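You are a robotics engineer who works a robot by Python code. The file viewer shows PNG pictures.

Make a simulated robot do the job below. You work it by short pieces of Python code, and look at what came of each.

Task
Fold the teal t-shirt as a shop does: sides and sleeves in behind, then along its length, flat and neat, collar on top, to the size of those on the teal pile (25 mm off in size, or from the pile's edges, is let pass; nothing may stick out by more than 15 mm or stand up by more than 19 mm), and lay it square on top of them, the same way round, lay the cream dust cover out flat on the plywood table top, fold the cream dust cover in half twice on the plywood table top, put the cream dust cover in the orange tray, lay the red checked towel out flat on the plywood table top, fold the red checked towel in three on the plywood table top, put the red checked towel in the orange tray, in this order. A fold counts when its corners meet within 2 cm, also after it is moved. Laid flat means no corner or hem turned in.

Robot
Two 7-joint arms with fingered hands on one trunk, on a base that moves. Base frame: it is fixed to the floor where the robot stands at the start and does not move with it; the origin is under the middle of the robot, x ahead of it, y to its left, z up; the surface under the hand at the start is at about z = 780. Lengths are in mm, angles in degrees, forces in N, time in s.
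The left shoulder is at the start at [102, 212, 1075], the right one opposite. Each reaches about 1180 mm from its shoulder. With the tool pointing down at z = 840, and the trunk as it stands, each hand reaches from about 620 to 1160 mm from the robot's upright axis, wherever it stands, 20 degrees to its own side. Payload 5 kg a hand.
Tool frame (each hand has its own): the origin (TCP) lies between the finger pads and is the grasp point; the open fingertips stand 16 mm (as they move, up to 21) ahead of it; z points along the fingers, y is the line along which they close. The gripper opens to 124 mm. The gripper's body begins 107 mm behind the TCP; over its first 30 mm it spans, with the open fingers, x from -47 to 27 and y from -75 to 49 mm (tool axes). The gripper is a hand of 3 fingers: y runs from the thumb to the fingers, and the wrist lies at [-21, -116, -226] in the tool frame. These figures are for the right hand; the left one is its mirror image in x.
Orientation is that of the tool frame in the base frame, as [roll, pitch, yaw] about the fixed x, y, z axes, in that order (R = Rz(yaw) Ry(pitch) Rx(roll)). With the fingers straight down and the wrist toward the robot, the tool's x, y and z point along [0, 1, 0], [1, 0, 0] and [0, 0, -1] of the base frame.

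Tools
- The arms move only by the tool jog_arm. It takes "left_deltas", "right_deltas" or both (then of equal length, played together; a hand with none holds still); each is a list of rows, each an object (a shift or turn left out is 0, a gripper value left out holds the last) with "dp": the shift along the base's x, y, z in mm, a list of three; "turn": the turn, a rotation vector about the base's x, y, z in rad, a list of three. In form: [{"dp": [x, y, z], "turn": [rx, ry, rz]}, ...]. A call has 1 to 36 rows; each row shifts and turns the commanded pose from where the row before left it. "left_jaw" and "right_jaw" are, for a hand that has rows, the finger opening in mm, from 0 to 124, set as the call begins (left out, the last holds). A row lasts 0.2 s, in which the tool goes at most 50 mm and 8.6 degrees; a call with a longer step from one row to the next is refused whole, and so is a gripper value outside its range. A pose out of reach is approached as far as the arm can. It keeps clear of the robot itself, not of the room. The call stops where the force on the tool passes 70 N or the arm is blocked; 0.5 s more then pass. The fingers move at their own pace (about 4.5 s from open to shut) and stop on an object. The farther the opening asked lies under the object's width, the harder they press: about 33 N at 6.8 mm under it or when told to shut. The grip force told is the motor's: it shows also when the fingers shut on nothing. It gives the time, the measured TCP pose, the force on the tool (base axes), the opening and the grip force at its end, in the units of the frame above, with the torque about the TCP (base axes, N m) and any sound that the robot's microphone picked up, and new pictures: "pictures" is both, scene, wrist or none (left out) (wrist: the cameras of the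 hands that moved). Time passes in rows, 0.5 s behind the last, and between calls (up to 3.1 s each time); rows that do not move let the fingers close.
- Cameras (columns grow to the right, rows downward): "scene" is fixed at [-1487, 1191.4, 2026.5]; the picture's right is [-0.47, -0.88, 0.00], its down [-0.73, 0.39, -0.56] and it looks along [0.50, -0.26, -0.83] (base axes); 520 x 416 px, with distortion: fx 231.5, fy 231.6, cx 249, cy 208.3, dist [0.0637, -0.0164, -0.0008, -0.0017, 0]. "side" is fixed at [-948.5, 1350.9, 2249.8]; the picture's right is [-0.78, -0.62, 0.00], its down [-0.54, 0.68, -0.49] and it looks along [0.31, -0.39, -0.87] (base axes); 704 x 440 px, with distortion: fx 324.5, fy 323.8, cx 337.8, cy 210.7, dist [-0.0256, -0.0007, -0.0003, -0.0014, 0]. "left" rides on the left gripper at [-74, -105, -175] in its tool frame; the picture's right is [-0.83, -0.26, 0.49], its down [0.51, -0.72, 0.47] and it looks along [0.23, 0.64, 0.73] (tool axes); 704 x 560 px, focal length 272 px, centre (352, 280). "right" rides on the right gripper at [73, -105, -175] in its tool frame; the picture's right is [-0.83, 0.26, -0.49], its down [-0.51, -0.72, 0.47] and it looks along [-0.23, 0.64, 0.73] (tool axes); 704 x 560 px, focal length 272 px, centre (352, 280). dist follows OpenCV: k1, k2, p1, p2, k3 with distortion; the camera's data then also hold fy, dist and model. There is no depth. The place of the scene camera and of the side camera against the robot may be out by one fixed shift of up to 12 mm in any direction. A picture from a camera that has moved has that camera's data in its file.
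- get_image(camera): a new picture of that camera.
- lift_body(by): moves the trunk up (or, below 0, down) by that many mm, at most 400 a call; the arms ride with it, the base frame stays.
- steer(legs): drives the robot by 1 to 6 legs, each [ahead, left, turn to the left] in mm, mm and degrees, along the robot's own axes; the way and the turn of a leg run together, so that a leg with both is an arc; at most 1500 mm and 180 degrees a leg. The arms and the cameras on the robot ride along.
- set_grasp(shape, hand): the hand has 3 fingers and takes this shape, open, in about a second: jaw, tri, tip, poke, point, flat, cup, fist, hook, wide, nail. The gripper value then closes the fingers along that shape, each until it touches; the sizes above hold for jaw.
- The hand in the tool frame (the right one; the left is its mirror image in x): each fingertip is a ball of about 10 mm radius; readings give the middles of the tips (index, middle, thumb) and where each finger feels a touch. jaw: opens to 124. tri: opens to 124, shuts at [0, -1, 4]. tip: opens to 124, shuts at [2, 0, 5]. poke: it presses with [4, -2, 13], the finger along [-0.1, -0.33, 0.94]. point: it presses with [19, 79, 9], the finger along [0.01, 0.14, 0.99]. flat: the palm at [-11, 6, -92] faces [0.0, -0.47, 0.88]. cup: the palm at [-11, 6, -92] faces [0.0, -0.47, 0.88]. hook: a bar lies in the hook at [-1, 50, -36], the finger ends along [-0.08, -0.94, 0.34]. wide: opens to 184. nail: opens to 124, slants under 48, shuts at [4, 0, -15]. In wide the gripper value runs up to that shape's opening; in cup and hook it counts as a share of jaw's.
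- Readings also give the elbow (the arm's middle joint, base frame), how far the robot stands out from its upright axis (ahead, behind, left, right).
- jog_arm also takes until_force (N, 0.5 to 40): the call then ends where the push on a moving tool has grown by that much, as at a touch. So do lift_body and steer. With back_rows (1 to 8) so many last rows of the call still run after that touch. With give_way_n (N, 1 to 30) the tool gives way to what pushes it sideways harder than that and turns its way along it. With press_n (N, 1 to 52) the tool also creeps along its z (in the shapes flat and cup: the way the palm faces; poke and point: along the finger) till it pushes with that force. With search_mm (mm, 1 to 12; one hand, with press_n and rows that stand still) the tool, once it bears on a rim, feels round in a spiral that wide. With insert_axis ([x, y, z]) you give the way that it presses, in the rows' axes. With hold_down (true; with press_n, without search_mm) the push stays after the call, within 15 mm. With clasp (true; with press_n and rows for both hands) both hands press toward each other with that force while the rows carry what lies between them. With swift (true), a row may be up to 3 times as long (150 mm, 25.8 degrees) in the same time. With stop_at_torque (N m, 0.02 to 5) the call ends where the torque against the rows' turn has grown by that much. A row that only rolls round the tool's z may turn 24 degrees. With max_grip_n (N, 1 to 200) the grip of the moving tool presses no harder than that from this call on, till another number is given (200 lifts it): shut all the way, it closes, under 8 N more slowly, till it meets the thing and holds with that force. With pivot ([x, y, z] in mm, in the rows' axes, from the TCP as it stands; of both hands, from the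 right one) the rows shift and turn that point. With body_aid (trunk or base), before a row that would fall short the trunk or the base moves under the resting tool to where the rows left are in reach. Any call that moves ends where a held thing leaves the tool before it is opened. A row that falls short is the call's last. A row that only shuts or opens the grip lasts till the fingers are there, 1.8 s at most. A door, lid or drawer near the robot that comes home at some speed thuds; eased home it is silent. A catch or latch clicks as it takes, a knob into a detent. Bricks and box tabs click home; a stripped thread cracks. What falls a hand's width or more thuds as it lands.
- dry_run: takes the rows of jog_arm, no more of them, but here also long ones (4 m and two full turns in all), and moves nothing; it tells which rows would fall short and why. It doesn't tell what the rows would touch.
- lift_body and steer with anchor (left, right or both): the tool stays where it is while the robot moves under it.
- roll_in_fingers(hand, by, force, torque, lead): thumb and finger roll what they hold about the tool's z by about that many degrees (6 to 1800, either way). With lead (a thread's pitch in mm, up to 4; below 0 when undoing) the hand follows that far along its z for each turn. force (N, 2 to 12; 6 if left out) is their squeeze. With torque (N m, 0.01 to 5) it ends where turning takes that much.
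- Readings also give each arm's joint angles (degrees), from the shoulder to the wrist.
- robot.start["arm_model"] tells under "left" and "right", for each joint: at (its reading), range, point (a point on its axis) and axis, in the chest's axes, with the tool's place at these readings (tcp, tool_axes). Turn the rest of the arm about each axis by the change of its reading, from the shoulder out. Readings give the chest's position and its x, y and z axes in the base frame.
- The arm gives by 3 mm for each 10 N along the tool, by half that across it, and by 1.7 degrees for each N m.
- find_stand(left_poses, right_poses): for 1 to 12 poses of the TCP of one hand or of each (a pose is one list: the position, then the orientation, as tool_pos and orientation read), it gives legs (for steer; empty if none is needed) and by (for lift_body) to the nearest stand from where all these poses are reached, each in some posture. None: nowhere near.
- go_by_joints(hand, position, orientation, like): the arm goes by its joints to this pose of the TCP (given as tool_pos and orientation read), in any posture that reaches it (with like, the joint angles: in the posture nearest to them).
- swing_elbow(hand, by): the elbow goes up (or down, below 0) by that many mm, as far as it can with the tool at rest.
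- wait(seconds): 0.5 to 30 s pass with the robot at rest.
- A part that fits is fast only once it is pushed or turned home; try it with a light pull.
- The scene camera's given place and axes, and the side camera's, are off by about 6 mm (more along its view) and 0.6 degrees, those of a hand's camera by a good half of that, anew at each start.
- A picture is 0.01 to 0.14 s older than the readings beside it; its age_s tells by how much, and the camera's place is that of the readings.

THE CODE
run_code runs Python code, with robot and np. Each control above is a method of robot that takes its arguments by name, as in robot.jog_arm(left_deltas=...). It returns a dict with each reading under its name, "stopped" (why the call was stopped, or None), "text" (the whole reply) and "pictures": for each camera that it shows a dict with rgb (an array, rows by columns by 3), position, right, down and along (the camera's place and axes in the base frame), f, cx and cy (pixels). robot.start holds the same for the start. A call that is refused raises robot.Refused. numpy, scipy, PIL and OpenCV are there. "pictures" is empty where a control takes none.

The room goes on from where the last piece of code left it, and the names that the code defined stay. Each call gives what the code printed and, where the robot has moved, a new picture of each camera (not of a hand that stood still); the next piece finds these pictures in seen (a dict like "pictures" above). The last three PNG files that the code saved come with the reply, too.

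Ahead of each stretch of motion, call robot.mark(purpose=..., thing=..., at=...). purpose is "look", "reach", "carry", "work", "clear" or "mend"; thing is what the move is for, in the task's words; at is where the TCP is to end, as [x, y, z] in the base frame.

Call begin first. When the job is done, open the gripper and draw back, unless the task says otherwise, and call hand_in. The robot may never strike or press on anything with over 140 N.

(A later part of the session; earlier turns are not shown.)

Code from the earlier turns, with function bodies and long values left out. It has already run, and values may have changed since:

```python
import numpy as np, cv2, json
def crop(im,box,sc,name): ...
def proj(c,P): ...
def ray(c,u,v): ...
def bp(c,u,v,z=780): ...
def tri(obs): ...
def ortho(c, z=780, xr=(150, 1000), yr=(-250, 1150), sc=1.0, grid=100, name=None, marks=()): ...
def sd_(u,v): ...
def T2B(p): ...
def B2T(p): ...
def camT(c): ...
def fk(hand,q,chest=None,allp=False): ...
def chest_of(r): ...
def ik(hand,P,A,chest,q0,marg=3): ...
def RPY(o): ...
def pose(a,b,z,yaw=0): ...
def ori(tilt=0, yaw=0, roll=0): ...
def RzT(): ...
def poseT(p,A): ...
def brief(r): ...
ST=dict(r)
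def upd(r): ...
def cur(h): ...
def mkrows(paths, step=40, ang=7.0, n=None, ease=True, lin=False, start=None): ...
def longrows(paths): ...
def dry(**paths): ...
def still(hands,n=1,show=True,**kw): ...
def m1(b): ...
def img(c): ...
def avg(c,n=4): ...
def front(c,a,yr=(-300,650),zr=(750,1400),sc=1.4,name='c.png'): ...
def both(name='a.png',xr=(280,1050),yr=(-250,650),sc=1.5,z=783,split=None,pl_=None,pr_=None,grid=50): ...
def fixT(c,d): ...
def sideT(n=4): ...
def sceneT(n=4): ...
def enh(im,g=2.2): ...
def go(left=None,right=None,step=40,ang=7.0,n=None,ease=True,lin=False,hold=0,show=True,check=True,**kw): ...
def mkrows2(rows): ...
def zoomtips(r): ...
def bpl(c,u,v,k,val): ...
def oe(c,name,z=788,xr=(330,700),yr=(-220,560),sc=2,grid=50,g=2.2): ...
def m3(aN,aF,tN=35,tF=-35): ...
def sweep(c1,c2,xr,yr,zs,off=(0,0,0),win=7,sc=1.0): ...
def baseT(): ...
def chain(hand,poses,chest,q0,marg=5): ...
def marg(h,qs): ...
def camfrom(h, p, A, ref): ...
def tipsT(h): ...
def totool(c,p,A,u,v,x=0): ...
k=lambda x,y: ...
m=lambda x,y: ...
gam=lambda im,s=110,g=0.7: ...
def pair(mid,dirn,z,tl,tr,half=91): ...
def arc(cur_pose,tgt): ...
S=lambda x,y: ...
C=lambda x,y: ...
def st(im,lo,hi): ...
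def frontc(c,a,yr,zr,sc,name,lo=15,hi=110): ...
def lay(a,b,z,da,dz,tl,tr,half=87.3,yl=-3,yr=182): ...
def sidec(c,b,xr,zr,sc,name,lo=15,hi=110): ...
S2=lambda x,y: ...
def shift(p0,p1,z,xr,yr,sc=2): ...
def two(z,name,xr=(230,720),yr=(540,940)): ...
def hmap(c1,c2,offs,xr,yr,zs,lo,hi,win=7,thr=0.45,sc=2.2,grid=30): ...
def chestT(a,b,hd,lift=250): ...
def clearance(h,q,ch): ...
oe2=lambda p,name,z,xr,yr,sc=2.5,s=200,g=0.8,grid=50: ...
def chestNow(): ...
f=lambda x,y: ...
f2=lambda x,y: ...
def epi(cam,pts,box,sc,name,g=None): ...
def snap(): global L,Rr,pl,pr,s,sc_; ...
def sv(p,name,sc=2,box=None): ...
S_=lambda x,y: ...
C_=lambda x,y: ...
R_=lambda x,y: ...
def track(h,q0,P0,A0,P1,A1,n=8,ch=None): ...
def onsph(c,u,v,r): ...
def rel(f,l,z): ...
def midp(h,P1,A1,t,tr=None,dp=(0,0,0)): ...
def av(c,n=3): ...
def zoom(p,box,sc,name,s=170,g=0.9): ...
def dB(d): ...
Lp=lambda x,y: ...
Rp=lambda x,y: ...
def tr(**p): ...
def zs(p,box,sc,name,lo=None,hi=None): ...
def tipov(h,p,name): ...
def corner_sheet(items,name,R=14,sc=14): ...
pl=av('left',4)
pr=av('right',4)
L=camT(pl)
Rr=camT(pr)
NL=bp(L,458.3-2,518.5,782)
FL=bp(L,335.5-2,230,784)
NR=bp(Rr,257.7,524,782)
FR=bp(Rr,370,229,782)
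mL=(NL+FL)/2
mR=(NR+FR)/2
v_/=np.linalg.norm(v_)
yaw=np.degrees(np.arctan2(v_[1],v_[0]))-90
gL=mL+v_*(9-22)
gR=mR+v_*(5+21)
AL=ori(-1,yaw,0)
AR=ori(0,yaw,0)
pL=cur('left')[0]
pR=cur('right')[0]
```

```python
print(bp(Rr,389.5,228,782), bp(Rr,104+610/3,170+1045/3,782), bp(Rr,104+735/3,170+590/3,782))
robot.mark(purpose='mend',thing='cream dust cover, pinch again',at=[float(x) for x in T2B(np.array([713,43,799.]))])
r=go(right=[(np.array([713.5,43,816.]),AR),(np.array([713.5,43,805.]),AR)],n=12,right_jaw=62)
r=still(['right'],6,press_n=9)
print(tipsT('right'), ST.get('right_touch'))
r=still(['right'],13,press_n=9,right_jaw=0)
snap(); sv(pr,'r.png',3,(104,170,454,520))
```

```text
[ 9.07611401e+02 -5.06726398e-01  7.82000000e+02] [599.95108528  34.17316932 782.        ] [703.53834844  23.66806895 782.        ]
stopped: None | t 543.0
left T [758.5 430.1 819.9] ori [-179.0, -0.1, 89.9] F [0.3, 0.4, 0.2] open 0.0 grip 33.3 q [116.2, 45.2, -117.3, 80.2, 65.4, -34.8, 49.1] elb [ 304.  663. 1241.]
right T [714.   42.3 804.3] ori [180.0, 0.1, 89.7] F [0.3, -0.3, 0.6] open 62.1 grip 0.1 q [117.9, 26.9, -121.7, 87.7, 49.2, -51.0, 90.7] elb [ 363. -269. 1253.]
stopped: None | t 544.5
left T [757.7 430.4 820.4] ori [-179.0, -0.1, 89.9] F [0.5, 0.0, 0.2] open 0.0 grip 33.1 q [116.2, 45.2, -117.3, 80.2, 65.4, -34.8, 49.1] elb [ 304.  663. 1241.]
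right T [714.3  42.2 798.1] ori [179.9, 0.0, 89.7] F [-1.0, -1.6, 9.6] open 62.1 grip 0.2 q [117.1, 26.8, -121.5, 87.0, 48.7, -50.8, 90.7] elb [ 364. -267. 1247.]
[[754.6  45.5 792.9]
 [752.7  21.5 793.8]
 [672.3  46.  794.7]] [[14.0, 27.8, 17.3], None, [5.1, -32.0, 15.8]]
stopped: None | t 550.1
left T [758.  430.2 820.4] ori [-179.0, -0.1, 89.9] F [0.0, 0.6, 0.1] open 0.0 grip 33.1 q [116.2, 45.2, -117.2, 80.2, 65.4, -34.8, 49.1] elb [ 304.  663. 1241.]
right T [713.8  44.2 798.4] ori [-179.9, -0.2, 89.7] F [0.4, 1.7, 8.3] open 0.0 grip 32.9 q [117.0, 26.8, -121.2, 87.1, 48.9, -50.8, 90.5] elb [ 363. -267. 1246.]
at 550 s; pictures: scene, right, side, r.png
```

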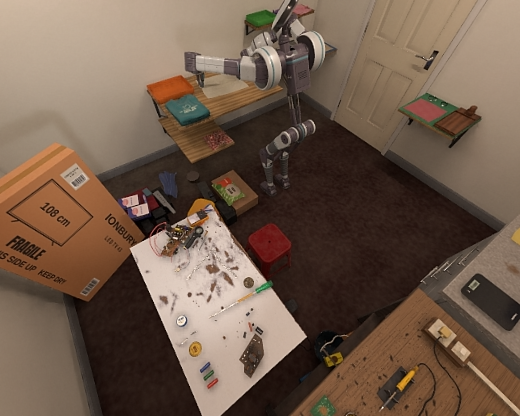

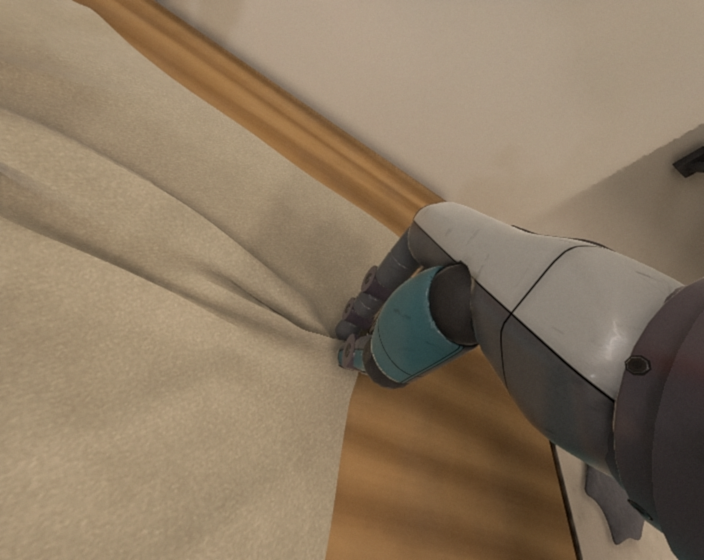

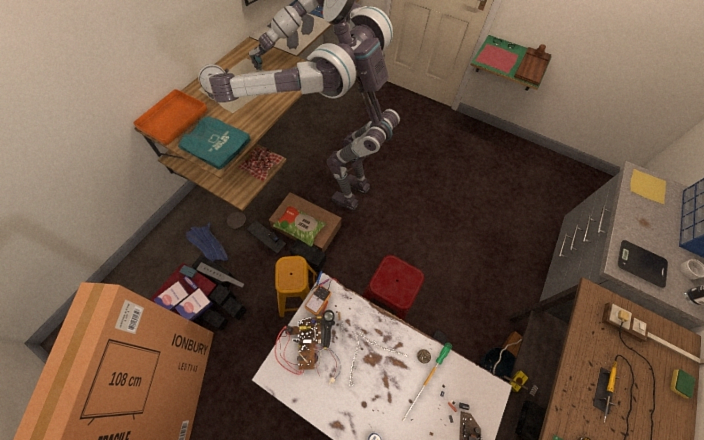

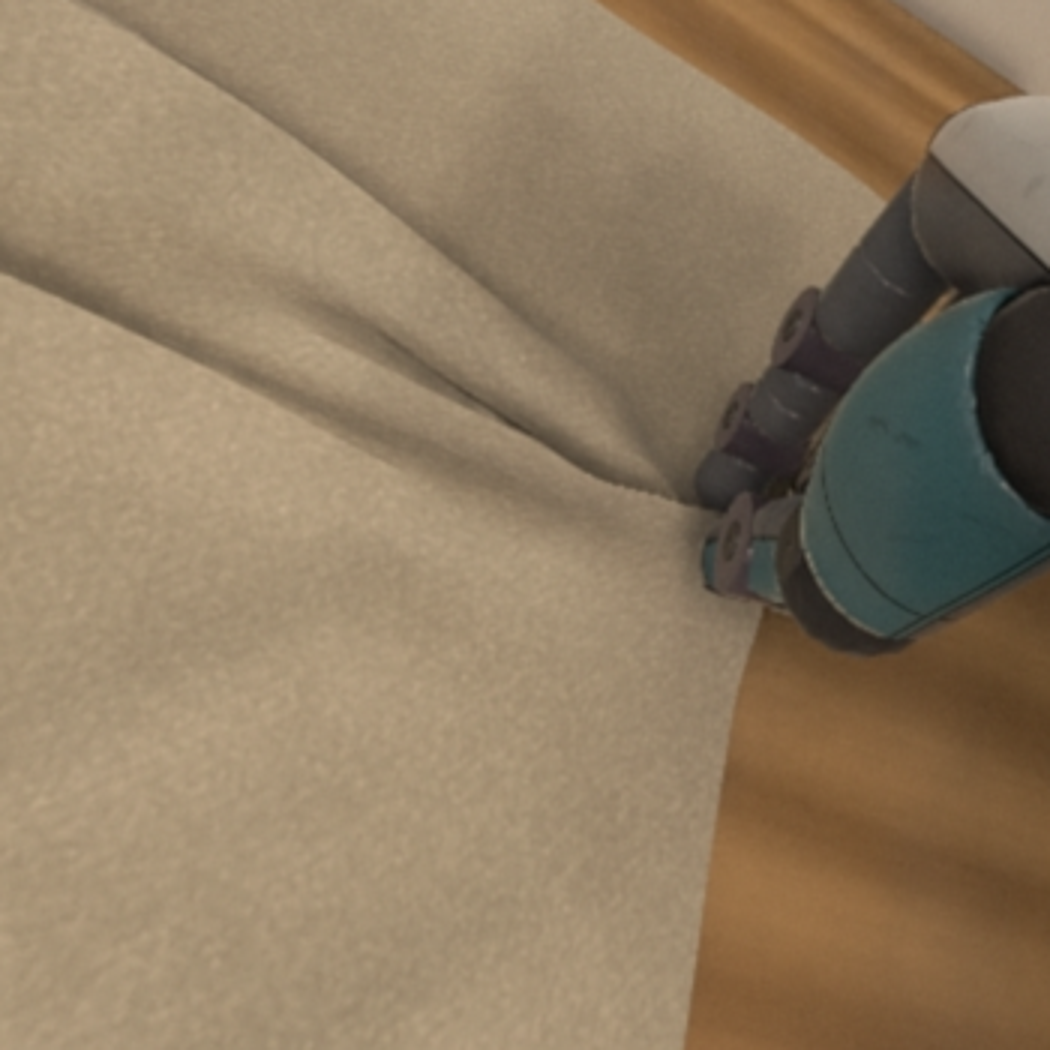

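```python
pL=cur('left')[0]; pR=cur('right')[0]
robot.mark(purpose='work',thing='cream dust cover, first fold',at=[float(x) for x in T2B(np.array([745,42,1005.]))])
r=go(left=[(pL+[0,0,25],AL),(np.array([757,430.5,930.]),ori(0,-4,0)),(np.array([755,431,1005.]),ori(0,0,0))],right=[(pR+[0,0,47],AR),(np.array([727,42,930.]),ori(0,-4,0)),(np.array([755,41,1005.]),ori(0,0,0))],step=18,hold=2)
snap(); s=sideT(4); sv(pl,'l.png'); sv(pr,'r.png')
P=np.array([750,230,880.]); u,v=proj(s,P); sv(s,'a.png',8,(int(u)-60,int(v)-50,int(u)+60,int(v)+50))
```

```text
stopped: None | t 553.4
left T [ 755.1  430.7 1004.6] ori [-179.8, 0.1, 96.4] F [0.5, 0.4, -0.1] open 0.0 grip 33.3 q [130.4, 49.1, -114.9, 88.4, 71.7, -49.7, 51.0] elb [ 277.  687. 1326.]
right T [754.5  39.9 999.9] ori [-179.8, 0.1, 96.6] F [0.4, 0.0, 0.2] open 0.0 grip 32.8 q [130.7, 29.5, -116.3, 86.7, 69.2, -52.7, 67.3] elb [ 344. -286. 1351.]
at 555 s; pictures: scene, right, left, side, l.png, r.png, a.png
```

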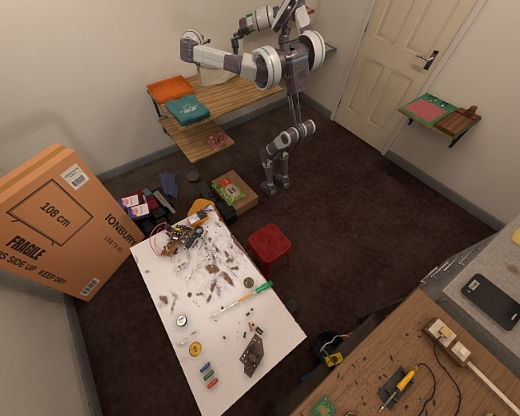

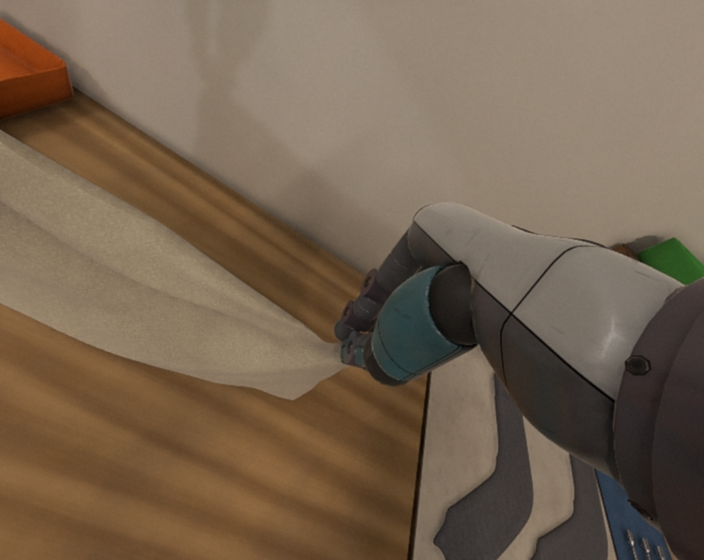

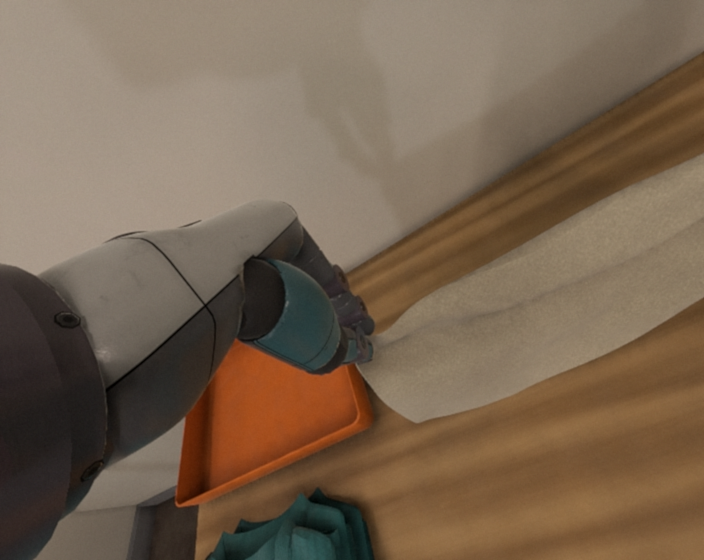

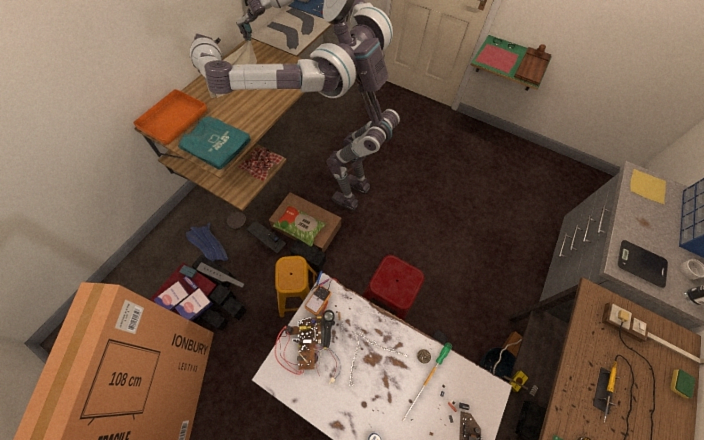

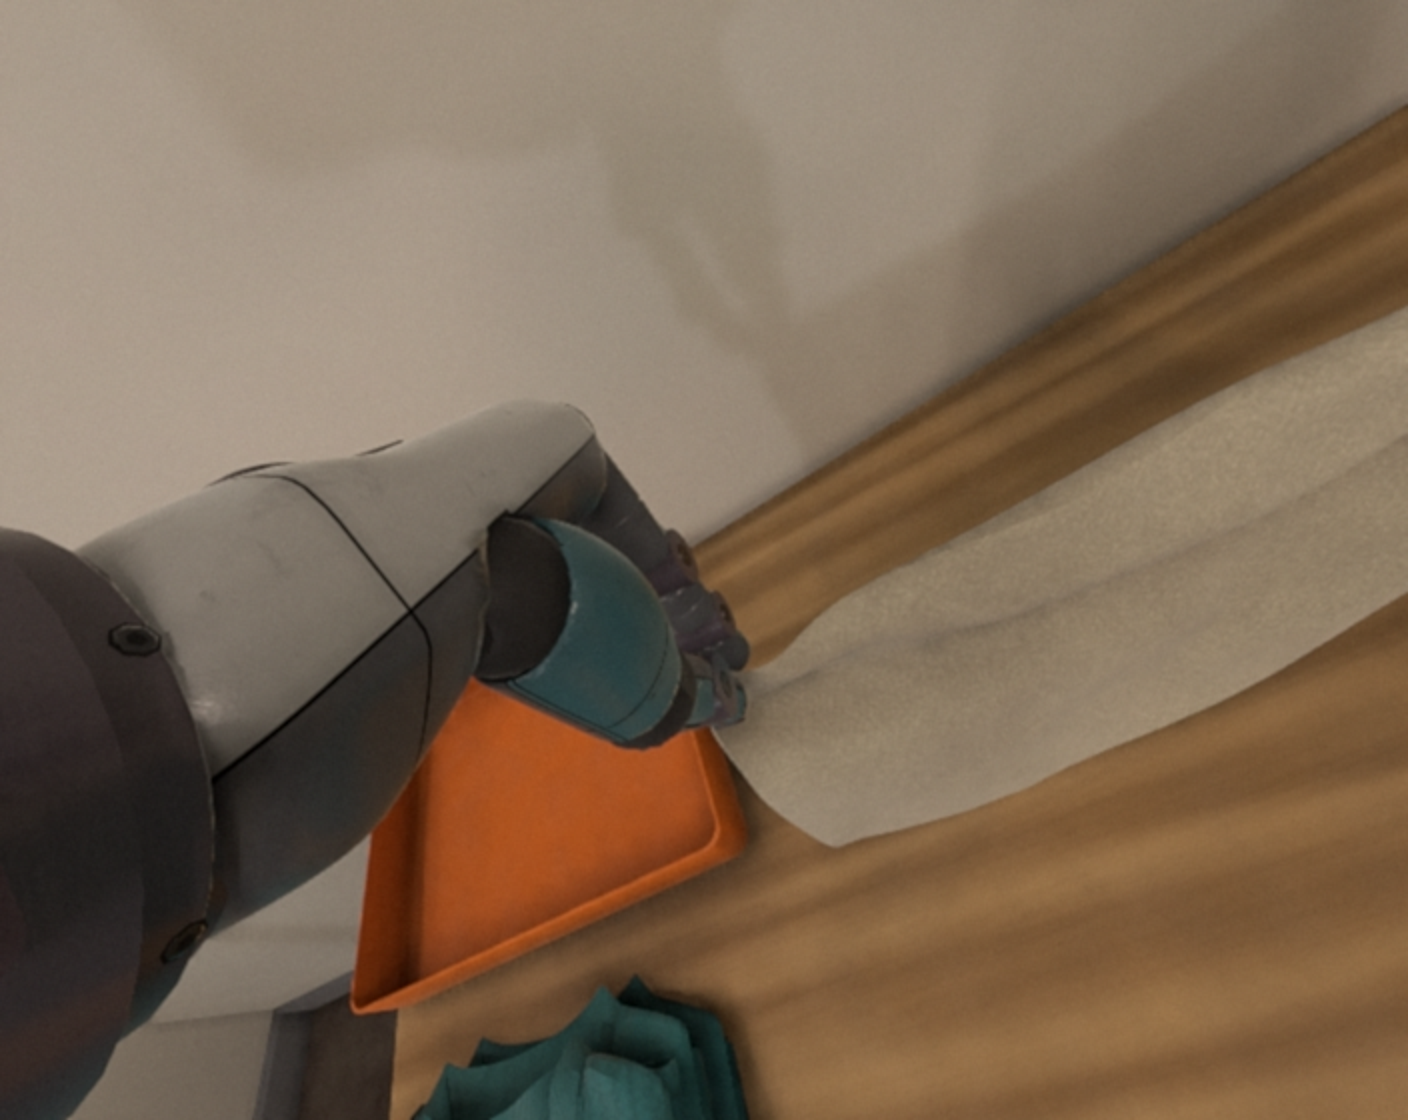

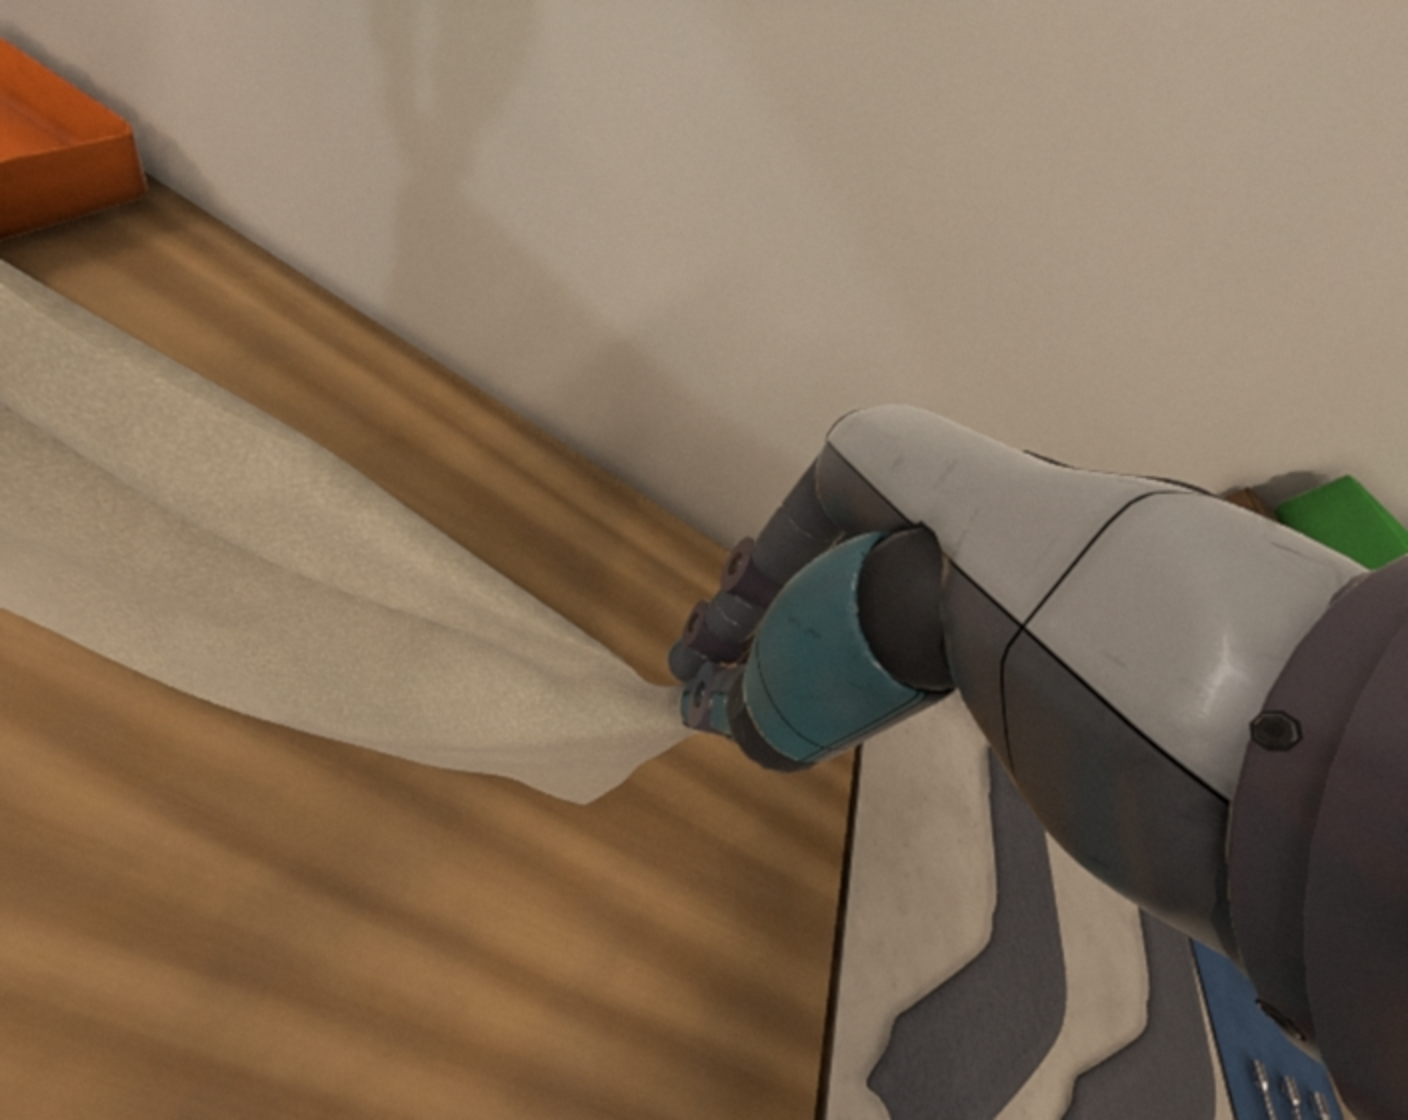

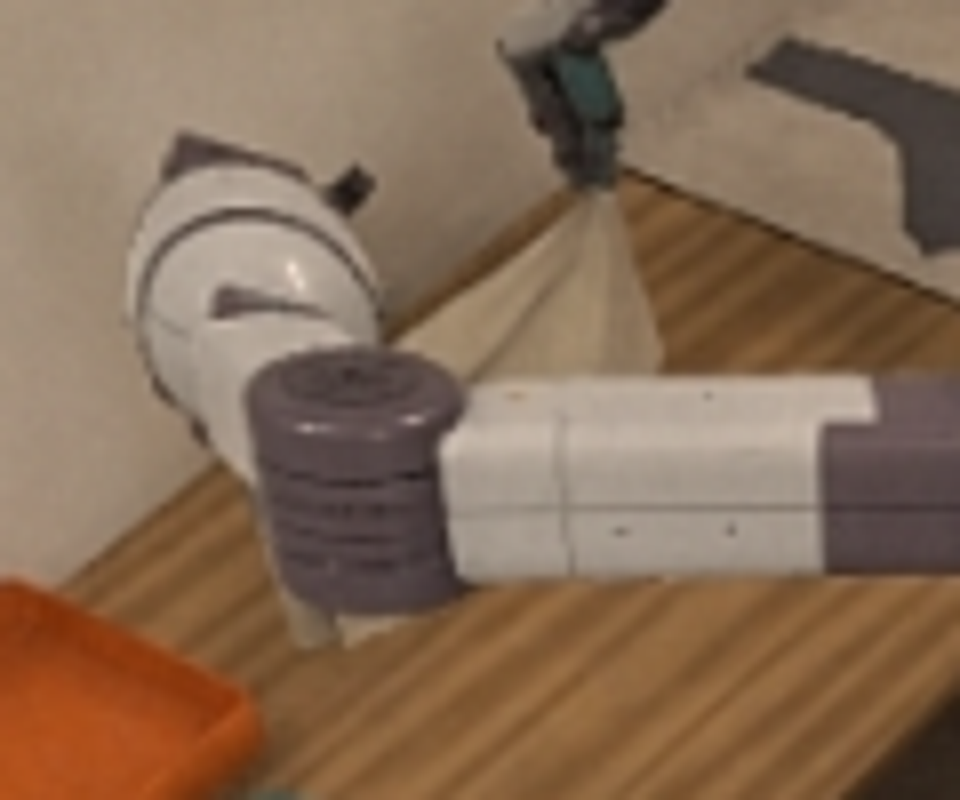

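```python
wp=[(745,972,4),(690,915,14),(620,852,26),(568,820,33),(530,810,35)]
WL=[(np.array([a,431.,z]),ori(t,0,0)) for a,z,t in wp]; WR=[(np.array([a,41.,z]),ori(t,0,0)) for a,z,t in wp]
robot.mark(purpose='work',thing='cream dust cover, first fold',at=[float(x) for x in T2B(WR[-1][0])])
r=go(left=WL,right=WR,step=16,hold=1)
pl=av('left',2); pr=av('right',2); L=camT(pl); Rr=camT(pr); sv(pl,'l.png'); sv(pr,'r.png')
```

```text
stopped: None | t 560.0
left T [530.3 431.  810.2] ori [145.1, -0.4, 96.5] F [0.4, 0.7, 0.1] open 0.0 grip 33.5 q [93.7, 68.5, -112.9, 123.1, -28.5, -61.8, 114.3] elb [ 133.  783. 1166.]
right T [530.5  40.5 809.9] ori [145.2, 0.0, 96.1] F [1.2, 0.5, -1.1] open 3.9 grip 0.1 q [102.1, 40.4, -122.3, 122.1, -16.7, -83.4, 116.3] elb [ 288. -365. 1147.]
at 560 s; pictures: scene, right, left, side, l.png, r.png
```

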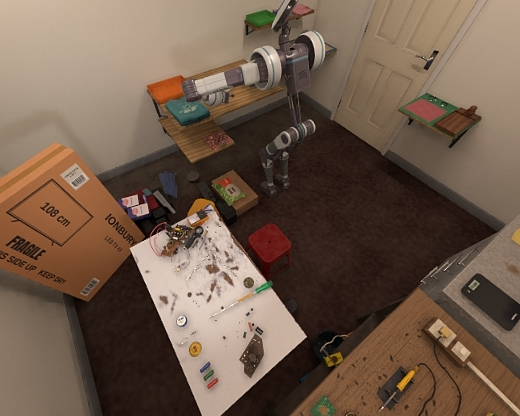

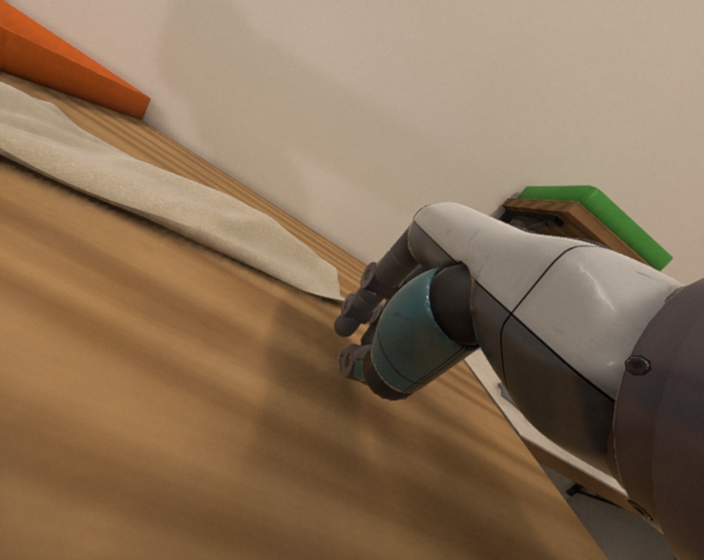

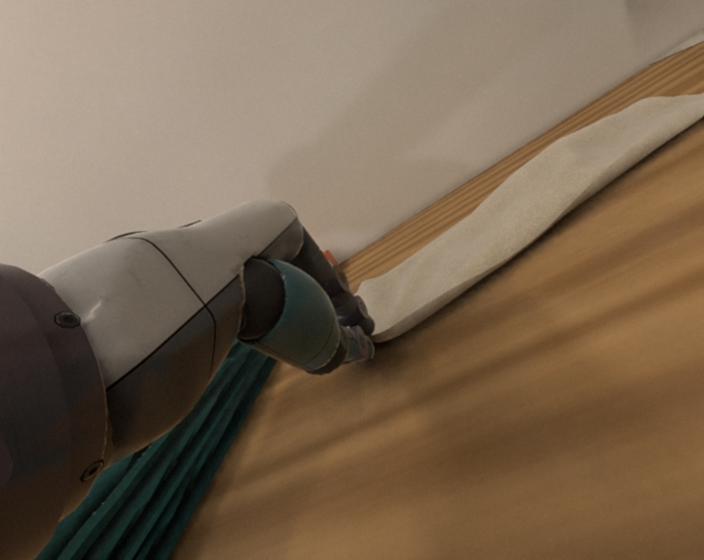

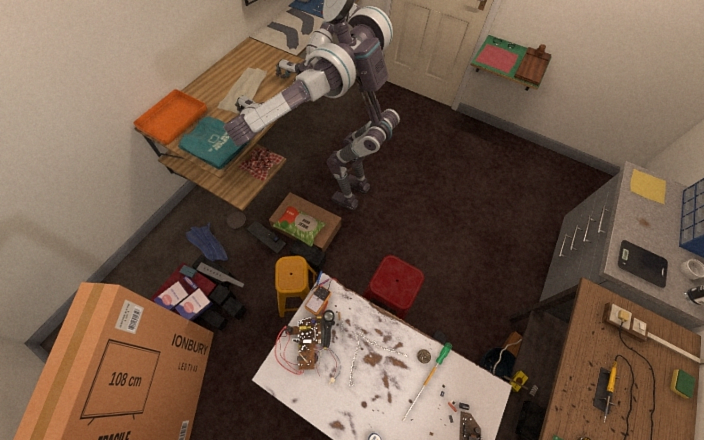

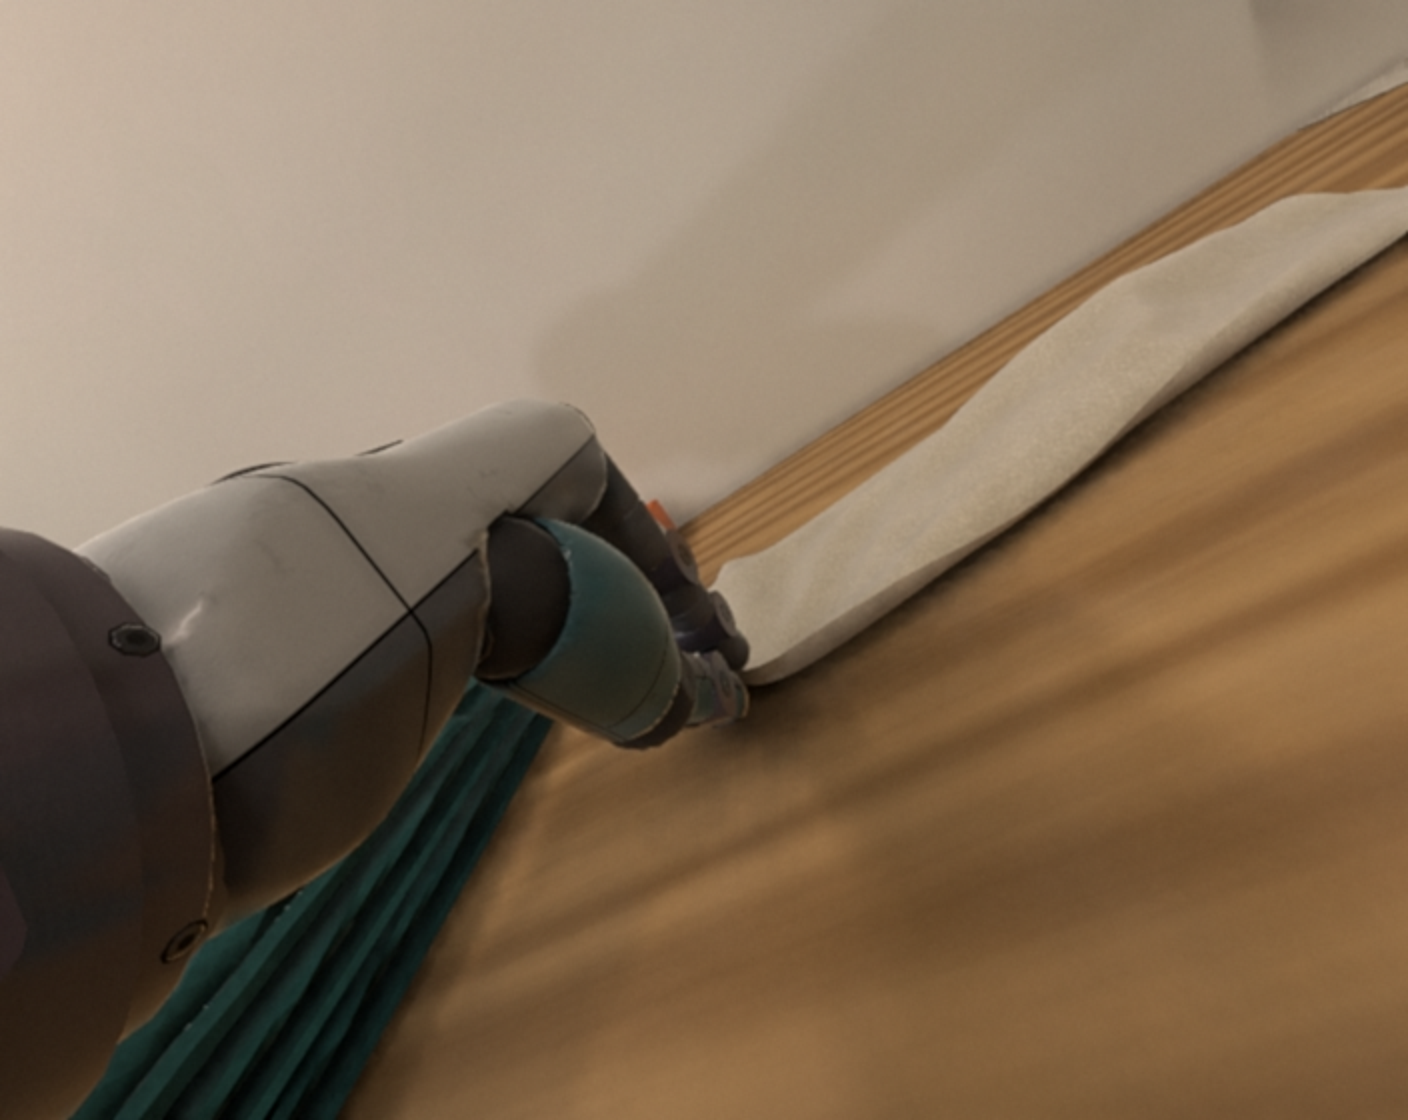

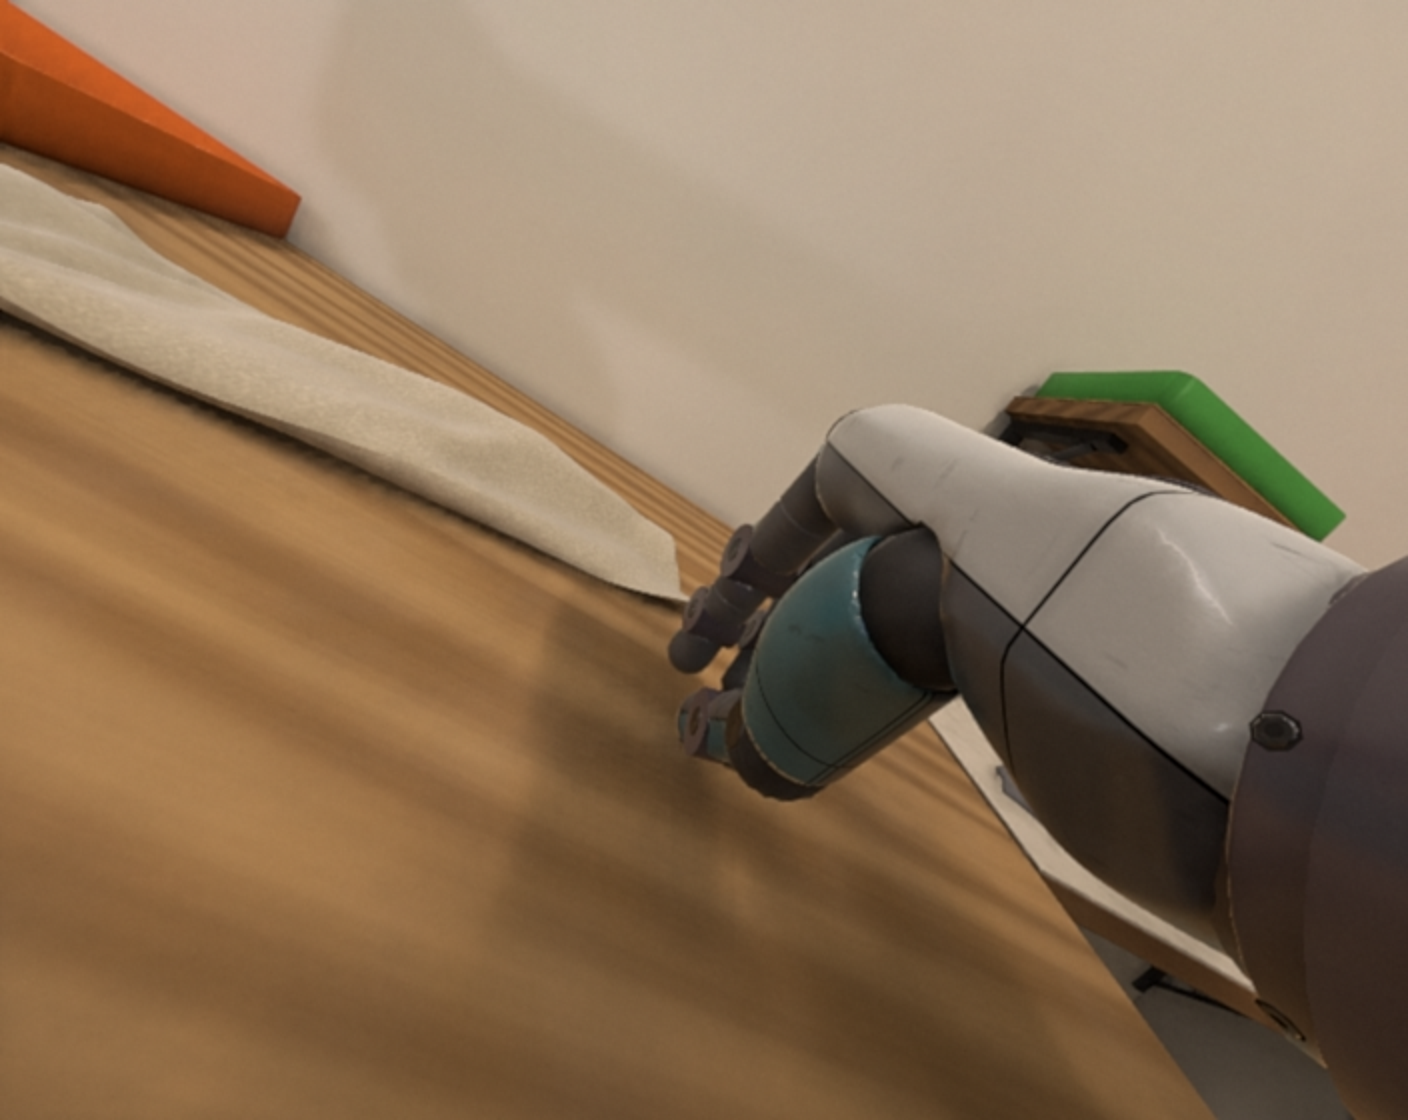

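```python
print(r['text'][:1500])
s=sideT(8); sc_=sceneT(8)
two(785,'a.png',xr=(400,1000),yr=(-100,560))
P=np.array([680,230,790.]); u,v=proj(s,P); sv(s,'b.png',11,(int(u)-45,int(v)-40,int(u)+45,int(v)+40))
```

```text
clock: 560.0
left_tool_pos: [479.8, 486.6, 810.2]
left_orientation: [145.1, -0.4, 96.5]
left_ft_force: [0.4, 0.7, 0.1]
left_wrist_torque: [-0.06, 0.07, -0.13]
left_opening: 0.0
left_grasp_force: 33.5
left_shape: jaw
left_fingertips: [[-9.1, 6.0, 6.0], [15.3, -0.7, 2.8], [-1.1, -9.2, 5.7]]
left_joint angles: [93.7, 68.5, -112.9, 123.1, -28.5, -61.8, 114.3]
left_elbow: [45.9, 793.2, 1166.0]
right_tool_pos: [522.8, 98.5, 809.9]
right_orientation: [145.2, 0.0, 96.1]
right_ft_force: [1.2, 0.5, -1.1]
right_wrist_torque: [-0.02, -0.07, -0.02]
right_opening: 3.9
right_grasp_force: 0.1
right_shape: jaw
right_fingertips: [[9.8, 7.8, 5.8], [-16.3, 6.9, 4.3], [-2.0, -16.6, 1.7]]
right_joint angles: [102.1, 40.4, -122.3, 122.1, -16.7, -83.4, 116.3]
right_elbow: [325.9, -331.0, 1147.0]
left joints allow a turn about the tool's z of: [300.0, -110.0]
right joints allow a turn about the tool's z of: [70.0, -100.0]
trunk travel left (down, up): [-449.0, 114.0]
robot x, y, heading: [-150.8, 127.7, 5.0]
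stands out: [700.0, 260.0, 730.0, 590.0]
chest position: [-101.4, 133.0, 1265.1]
chest axes: [[0.8976, 0.0769, -0.4341], [-0.0854, 0.9963, 0.0], [0.4326, 0.037, 0.9008]]
stops so far: 1
at 560 s; pictures: b.png
```

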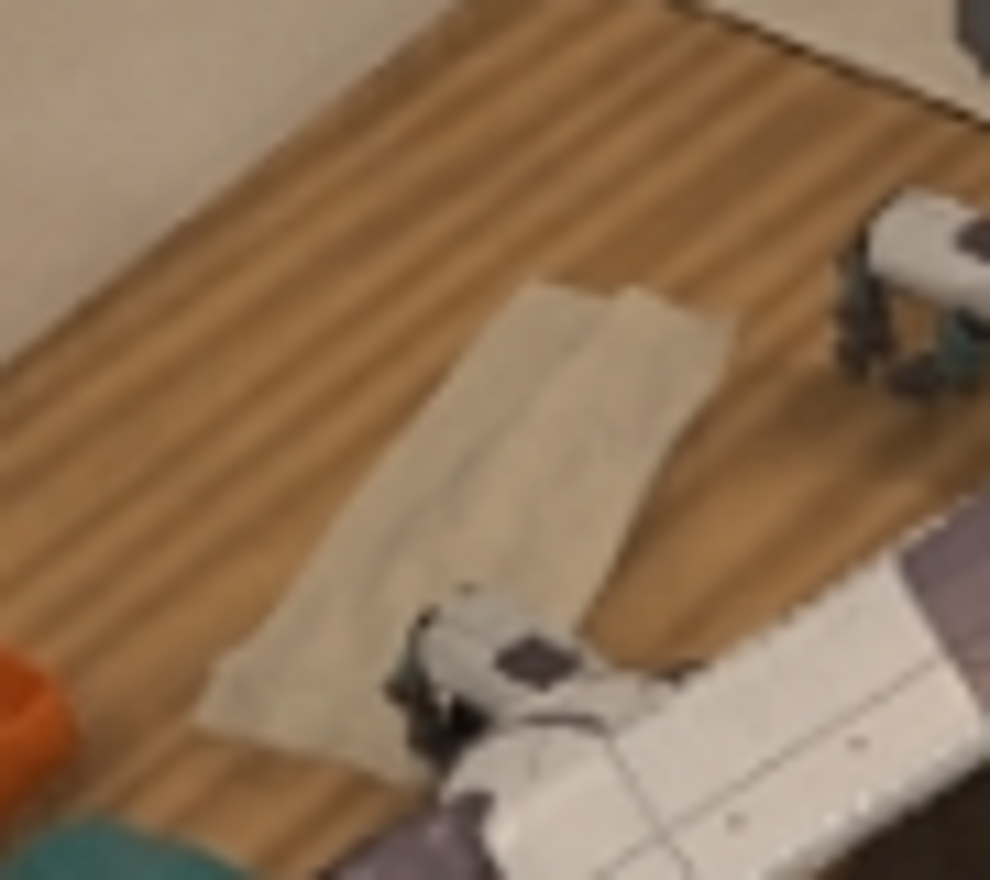

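```python
robot.mark(purpose='mend',thing='cream dust cover, take the fold again',at=[float(x) for x in T2B(np.array([600,30,900.]))])
r=go(right=[(np.array([545,35,850.]),ori(20,0,0)),(np.array([610,30,905.]),ori(0,0,0))],step=22,right_jaw=50,hold=1)
pr=av('right',4); Rr=camT(pr); sv(pr,'r.png'); oe2(pr,'a.png',786,(480,900),(-20,500),sc=2.2)
```

```text
stopped: None | t 562.0
left T [530.5 430.9 810.4] ori [145.1, -0.4, 96.5] F [0.2, 0.8, 0.1] open 0.0 grip 32.8 q [93.9, 68.6, -112.9, 123.3, -28.4, -61.8, 114.1] elb [ 133.  783. 1165.]
right T [609.7  30.5 905.1] ori [179.9, 0.2, 96.6] F [0.4, -0.2, 0.6] open 47.7 grip 0.0 q [123.3, 39.8, -115.2, 110.4, 48.2, -60.2, 85.8] elb [ 306. -360. 1290.]
at 562 s; pictures: scene, right, side, r.png, a.png
```

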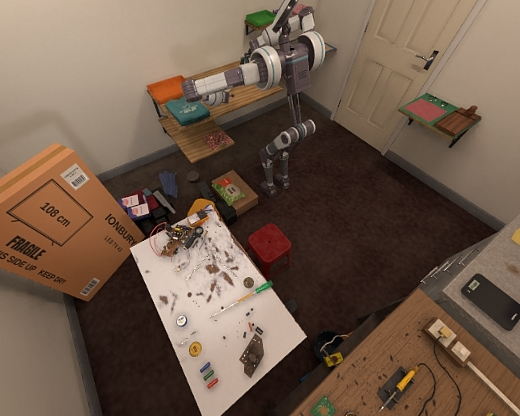

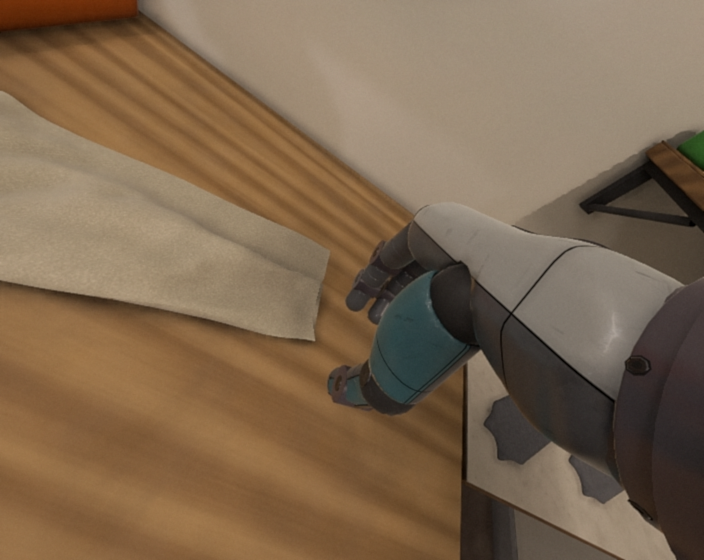

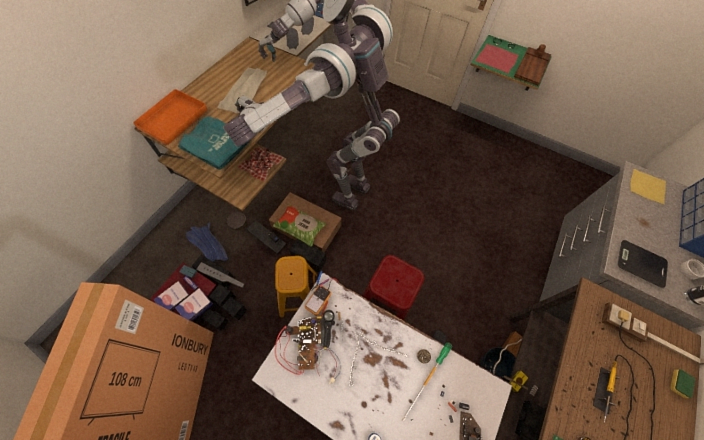

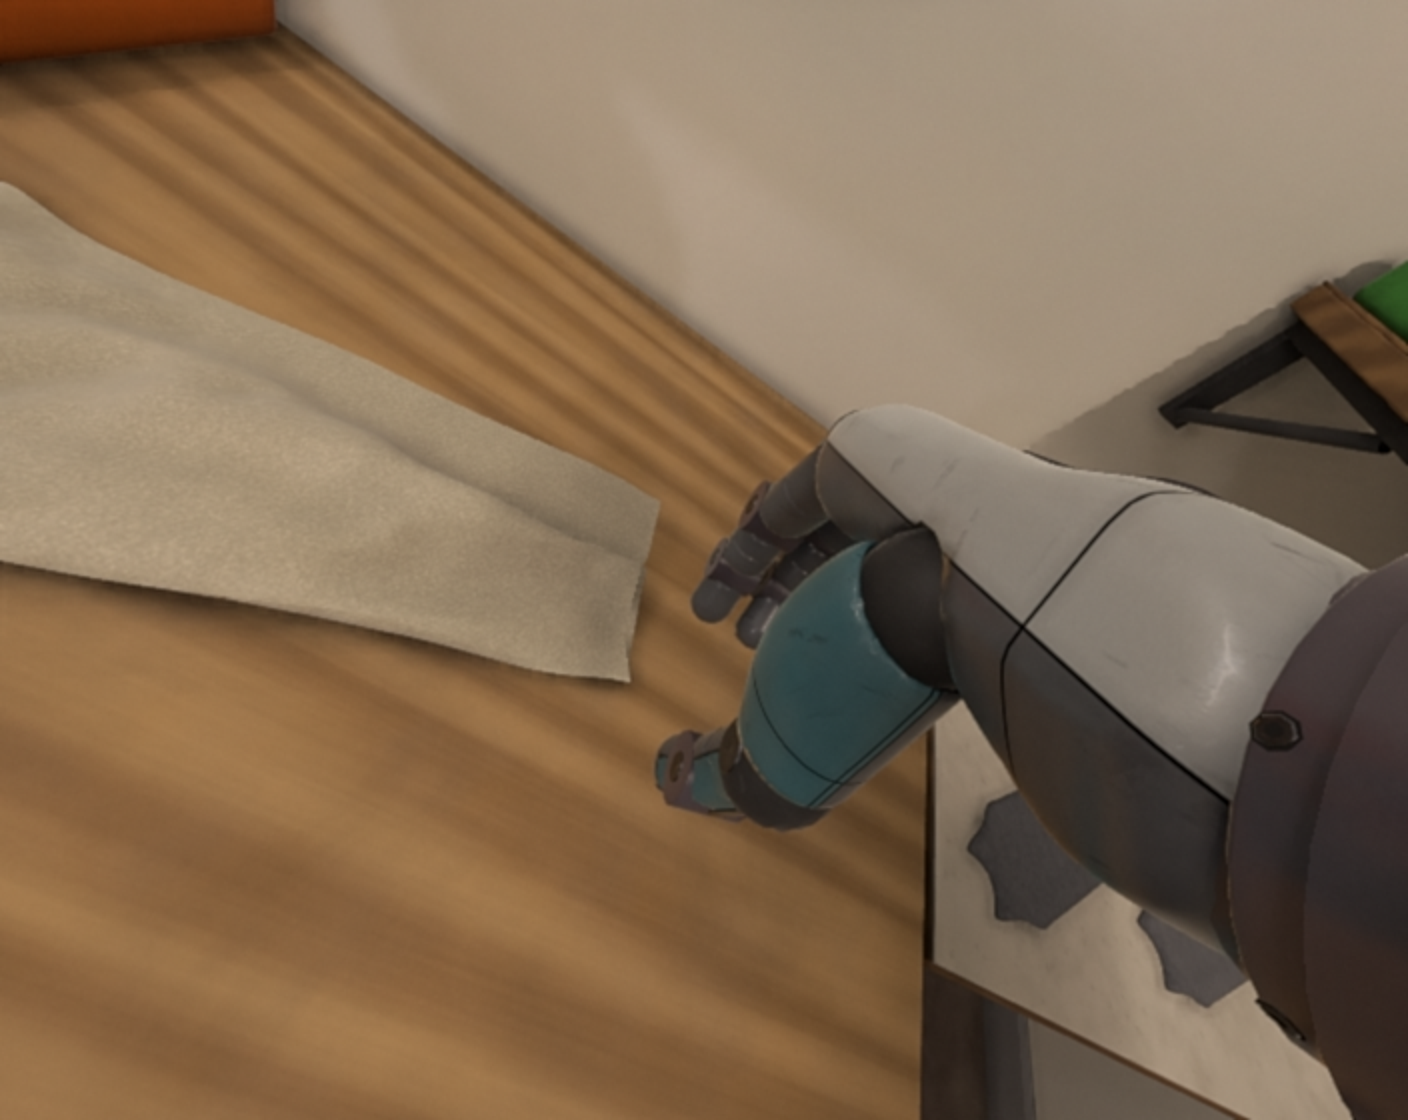

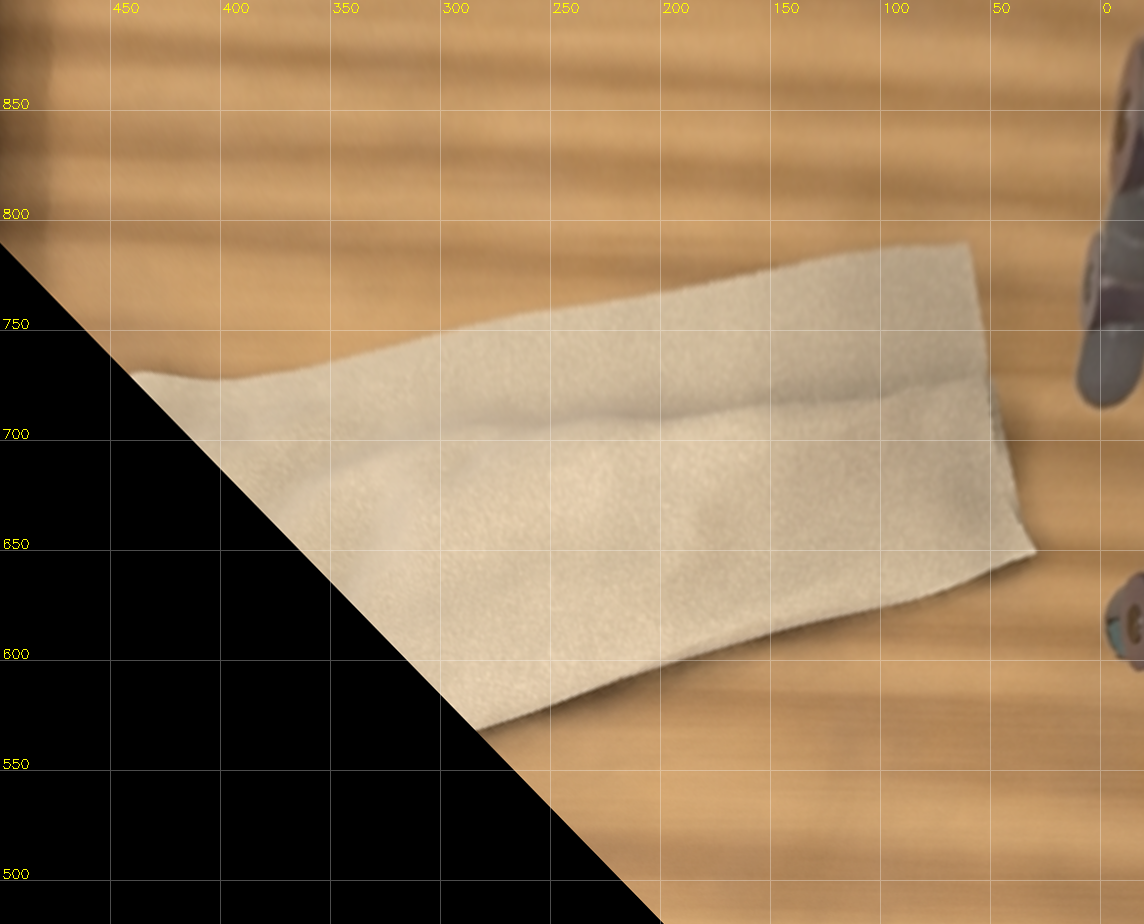

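```python
robot.mark(purpose='mend',thing='cream dust cover, first fold',at=[float(x) for x in T2B(np.array([535,431,808.]))])
r=go(left=[(np.array([535,431,808.]),ori(5,0,0))],step=20,ang=6,hold=1)
pl=av('left',4); L=camT(pl); sv(pl,'l.png'); oe2(pl,'a.png',786,(480,900),(20,520),sc=2.2,s=170)
```

```text
stopped: None | t 563.7
left T [534.9 430.4 807.9] ori [175.0, 0.4, 96.2] F [0.2, 0.8, 0.5] open 0.0 grip 33.0 q [110.3, 66.3, -115.6, 119.2, 24.5, -50.7, 85.6] elb [ 167.  774. 1220.]
right T [609.6  30.2 904.9] ori [179.7, 0.2, 96.5] F [0.0, -0.4, 0.3] open 47.7 grip 0.1 q [123.0, 39.8, -115.3, 110.3, 47.7, -60.2, 86.1] elb [ 306. -360. 1291.]
at 564 s; pictures: scene, left, side, l.png, a.png
```

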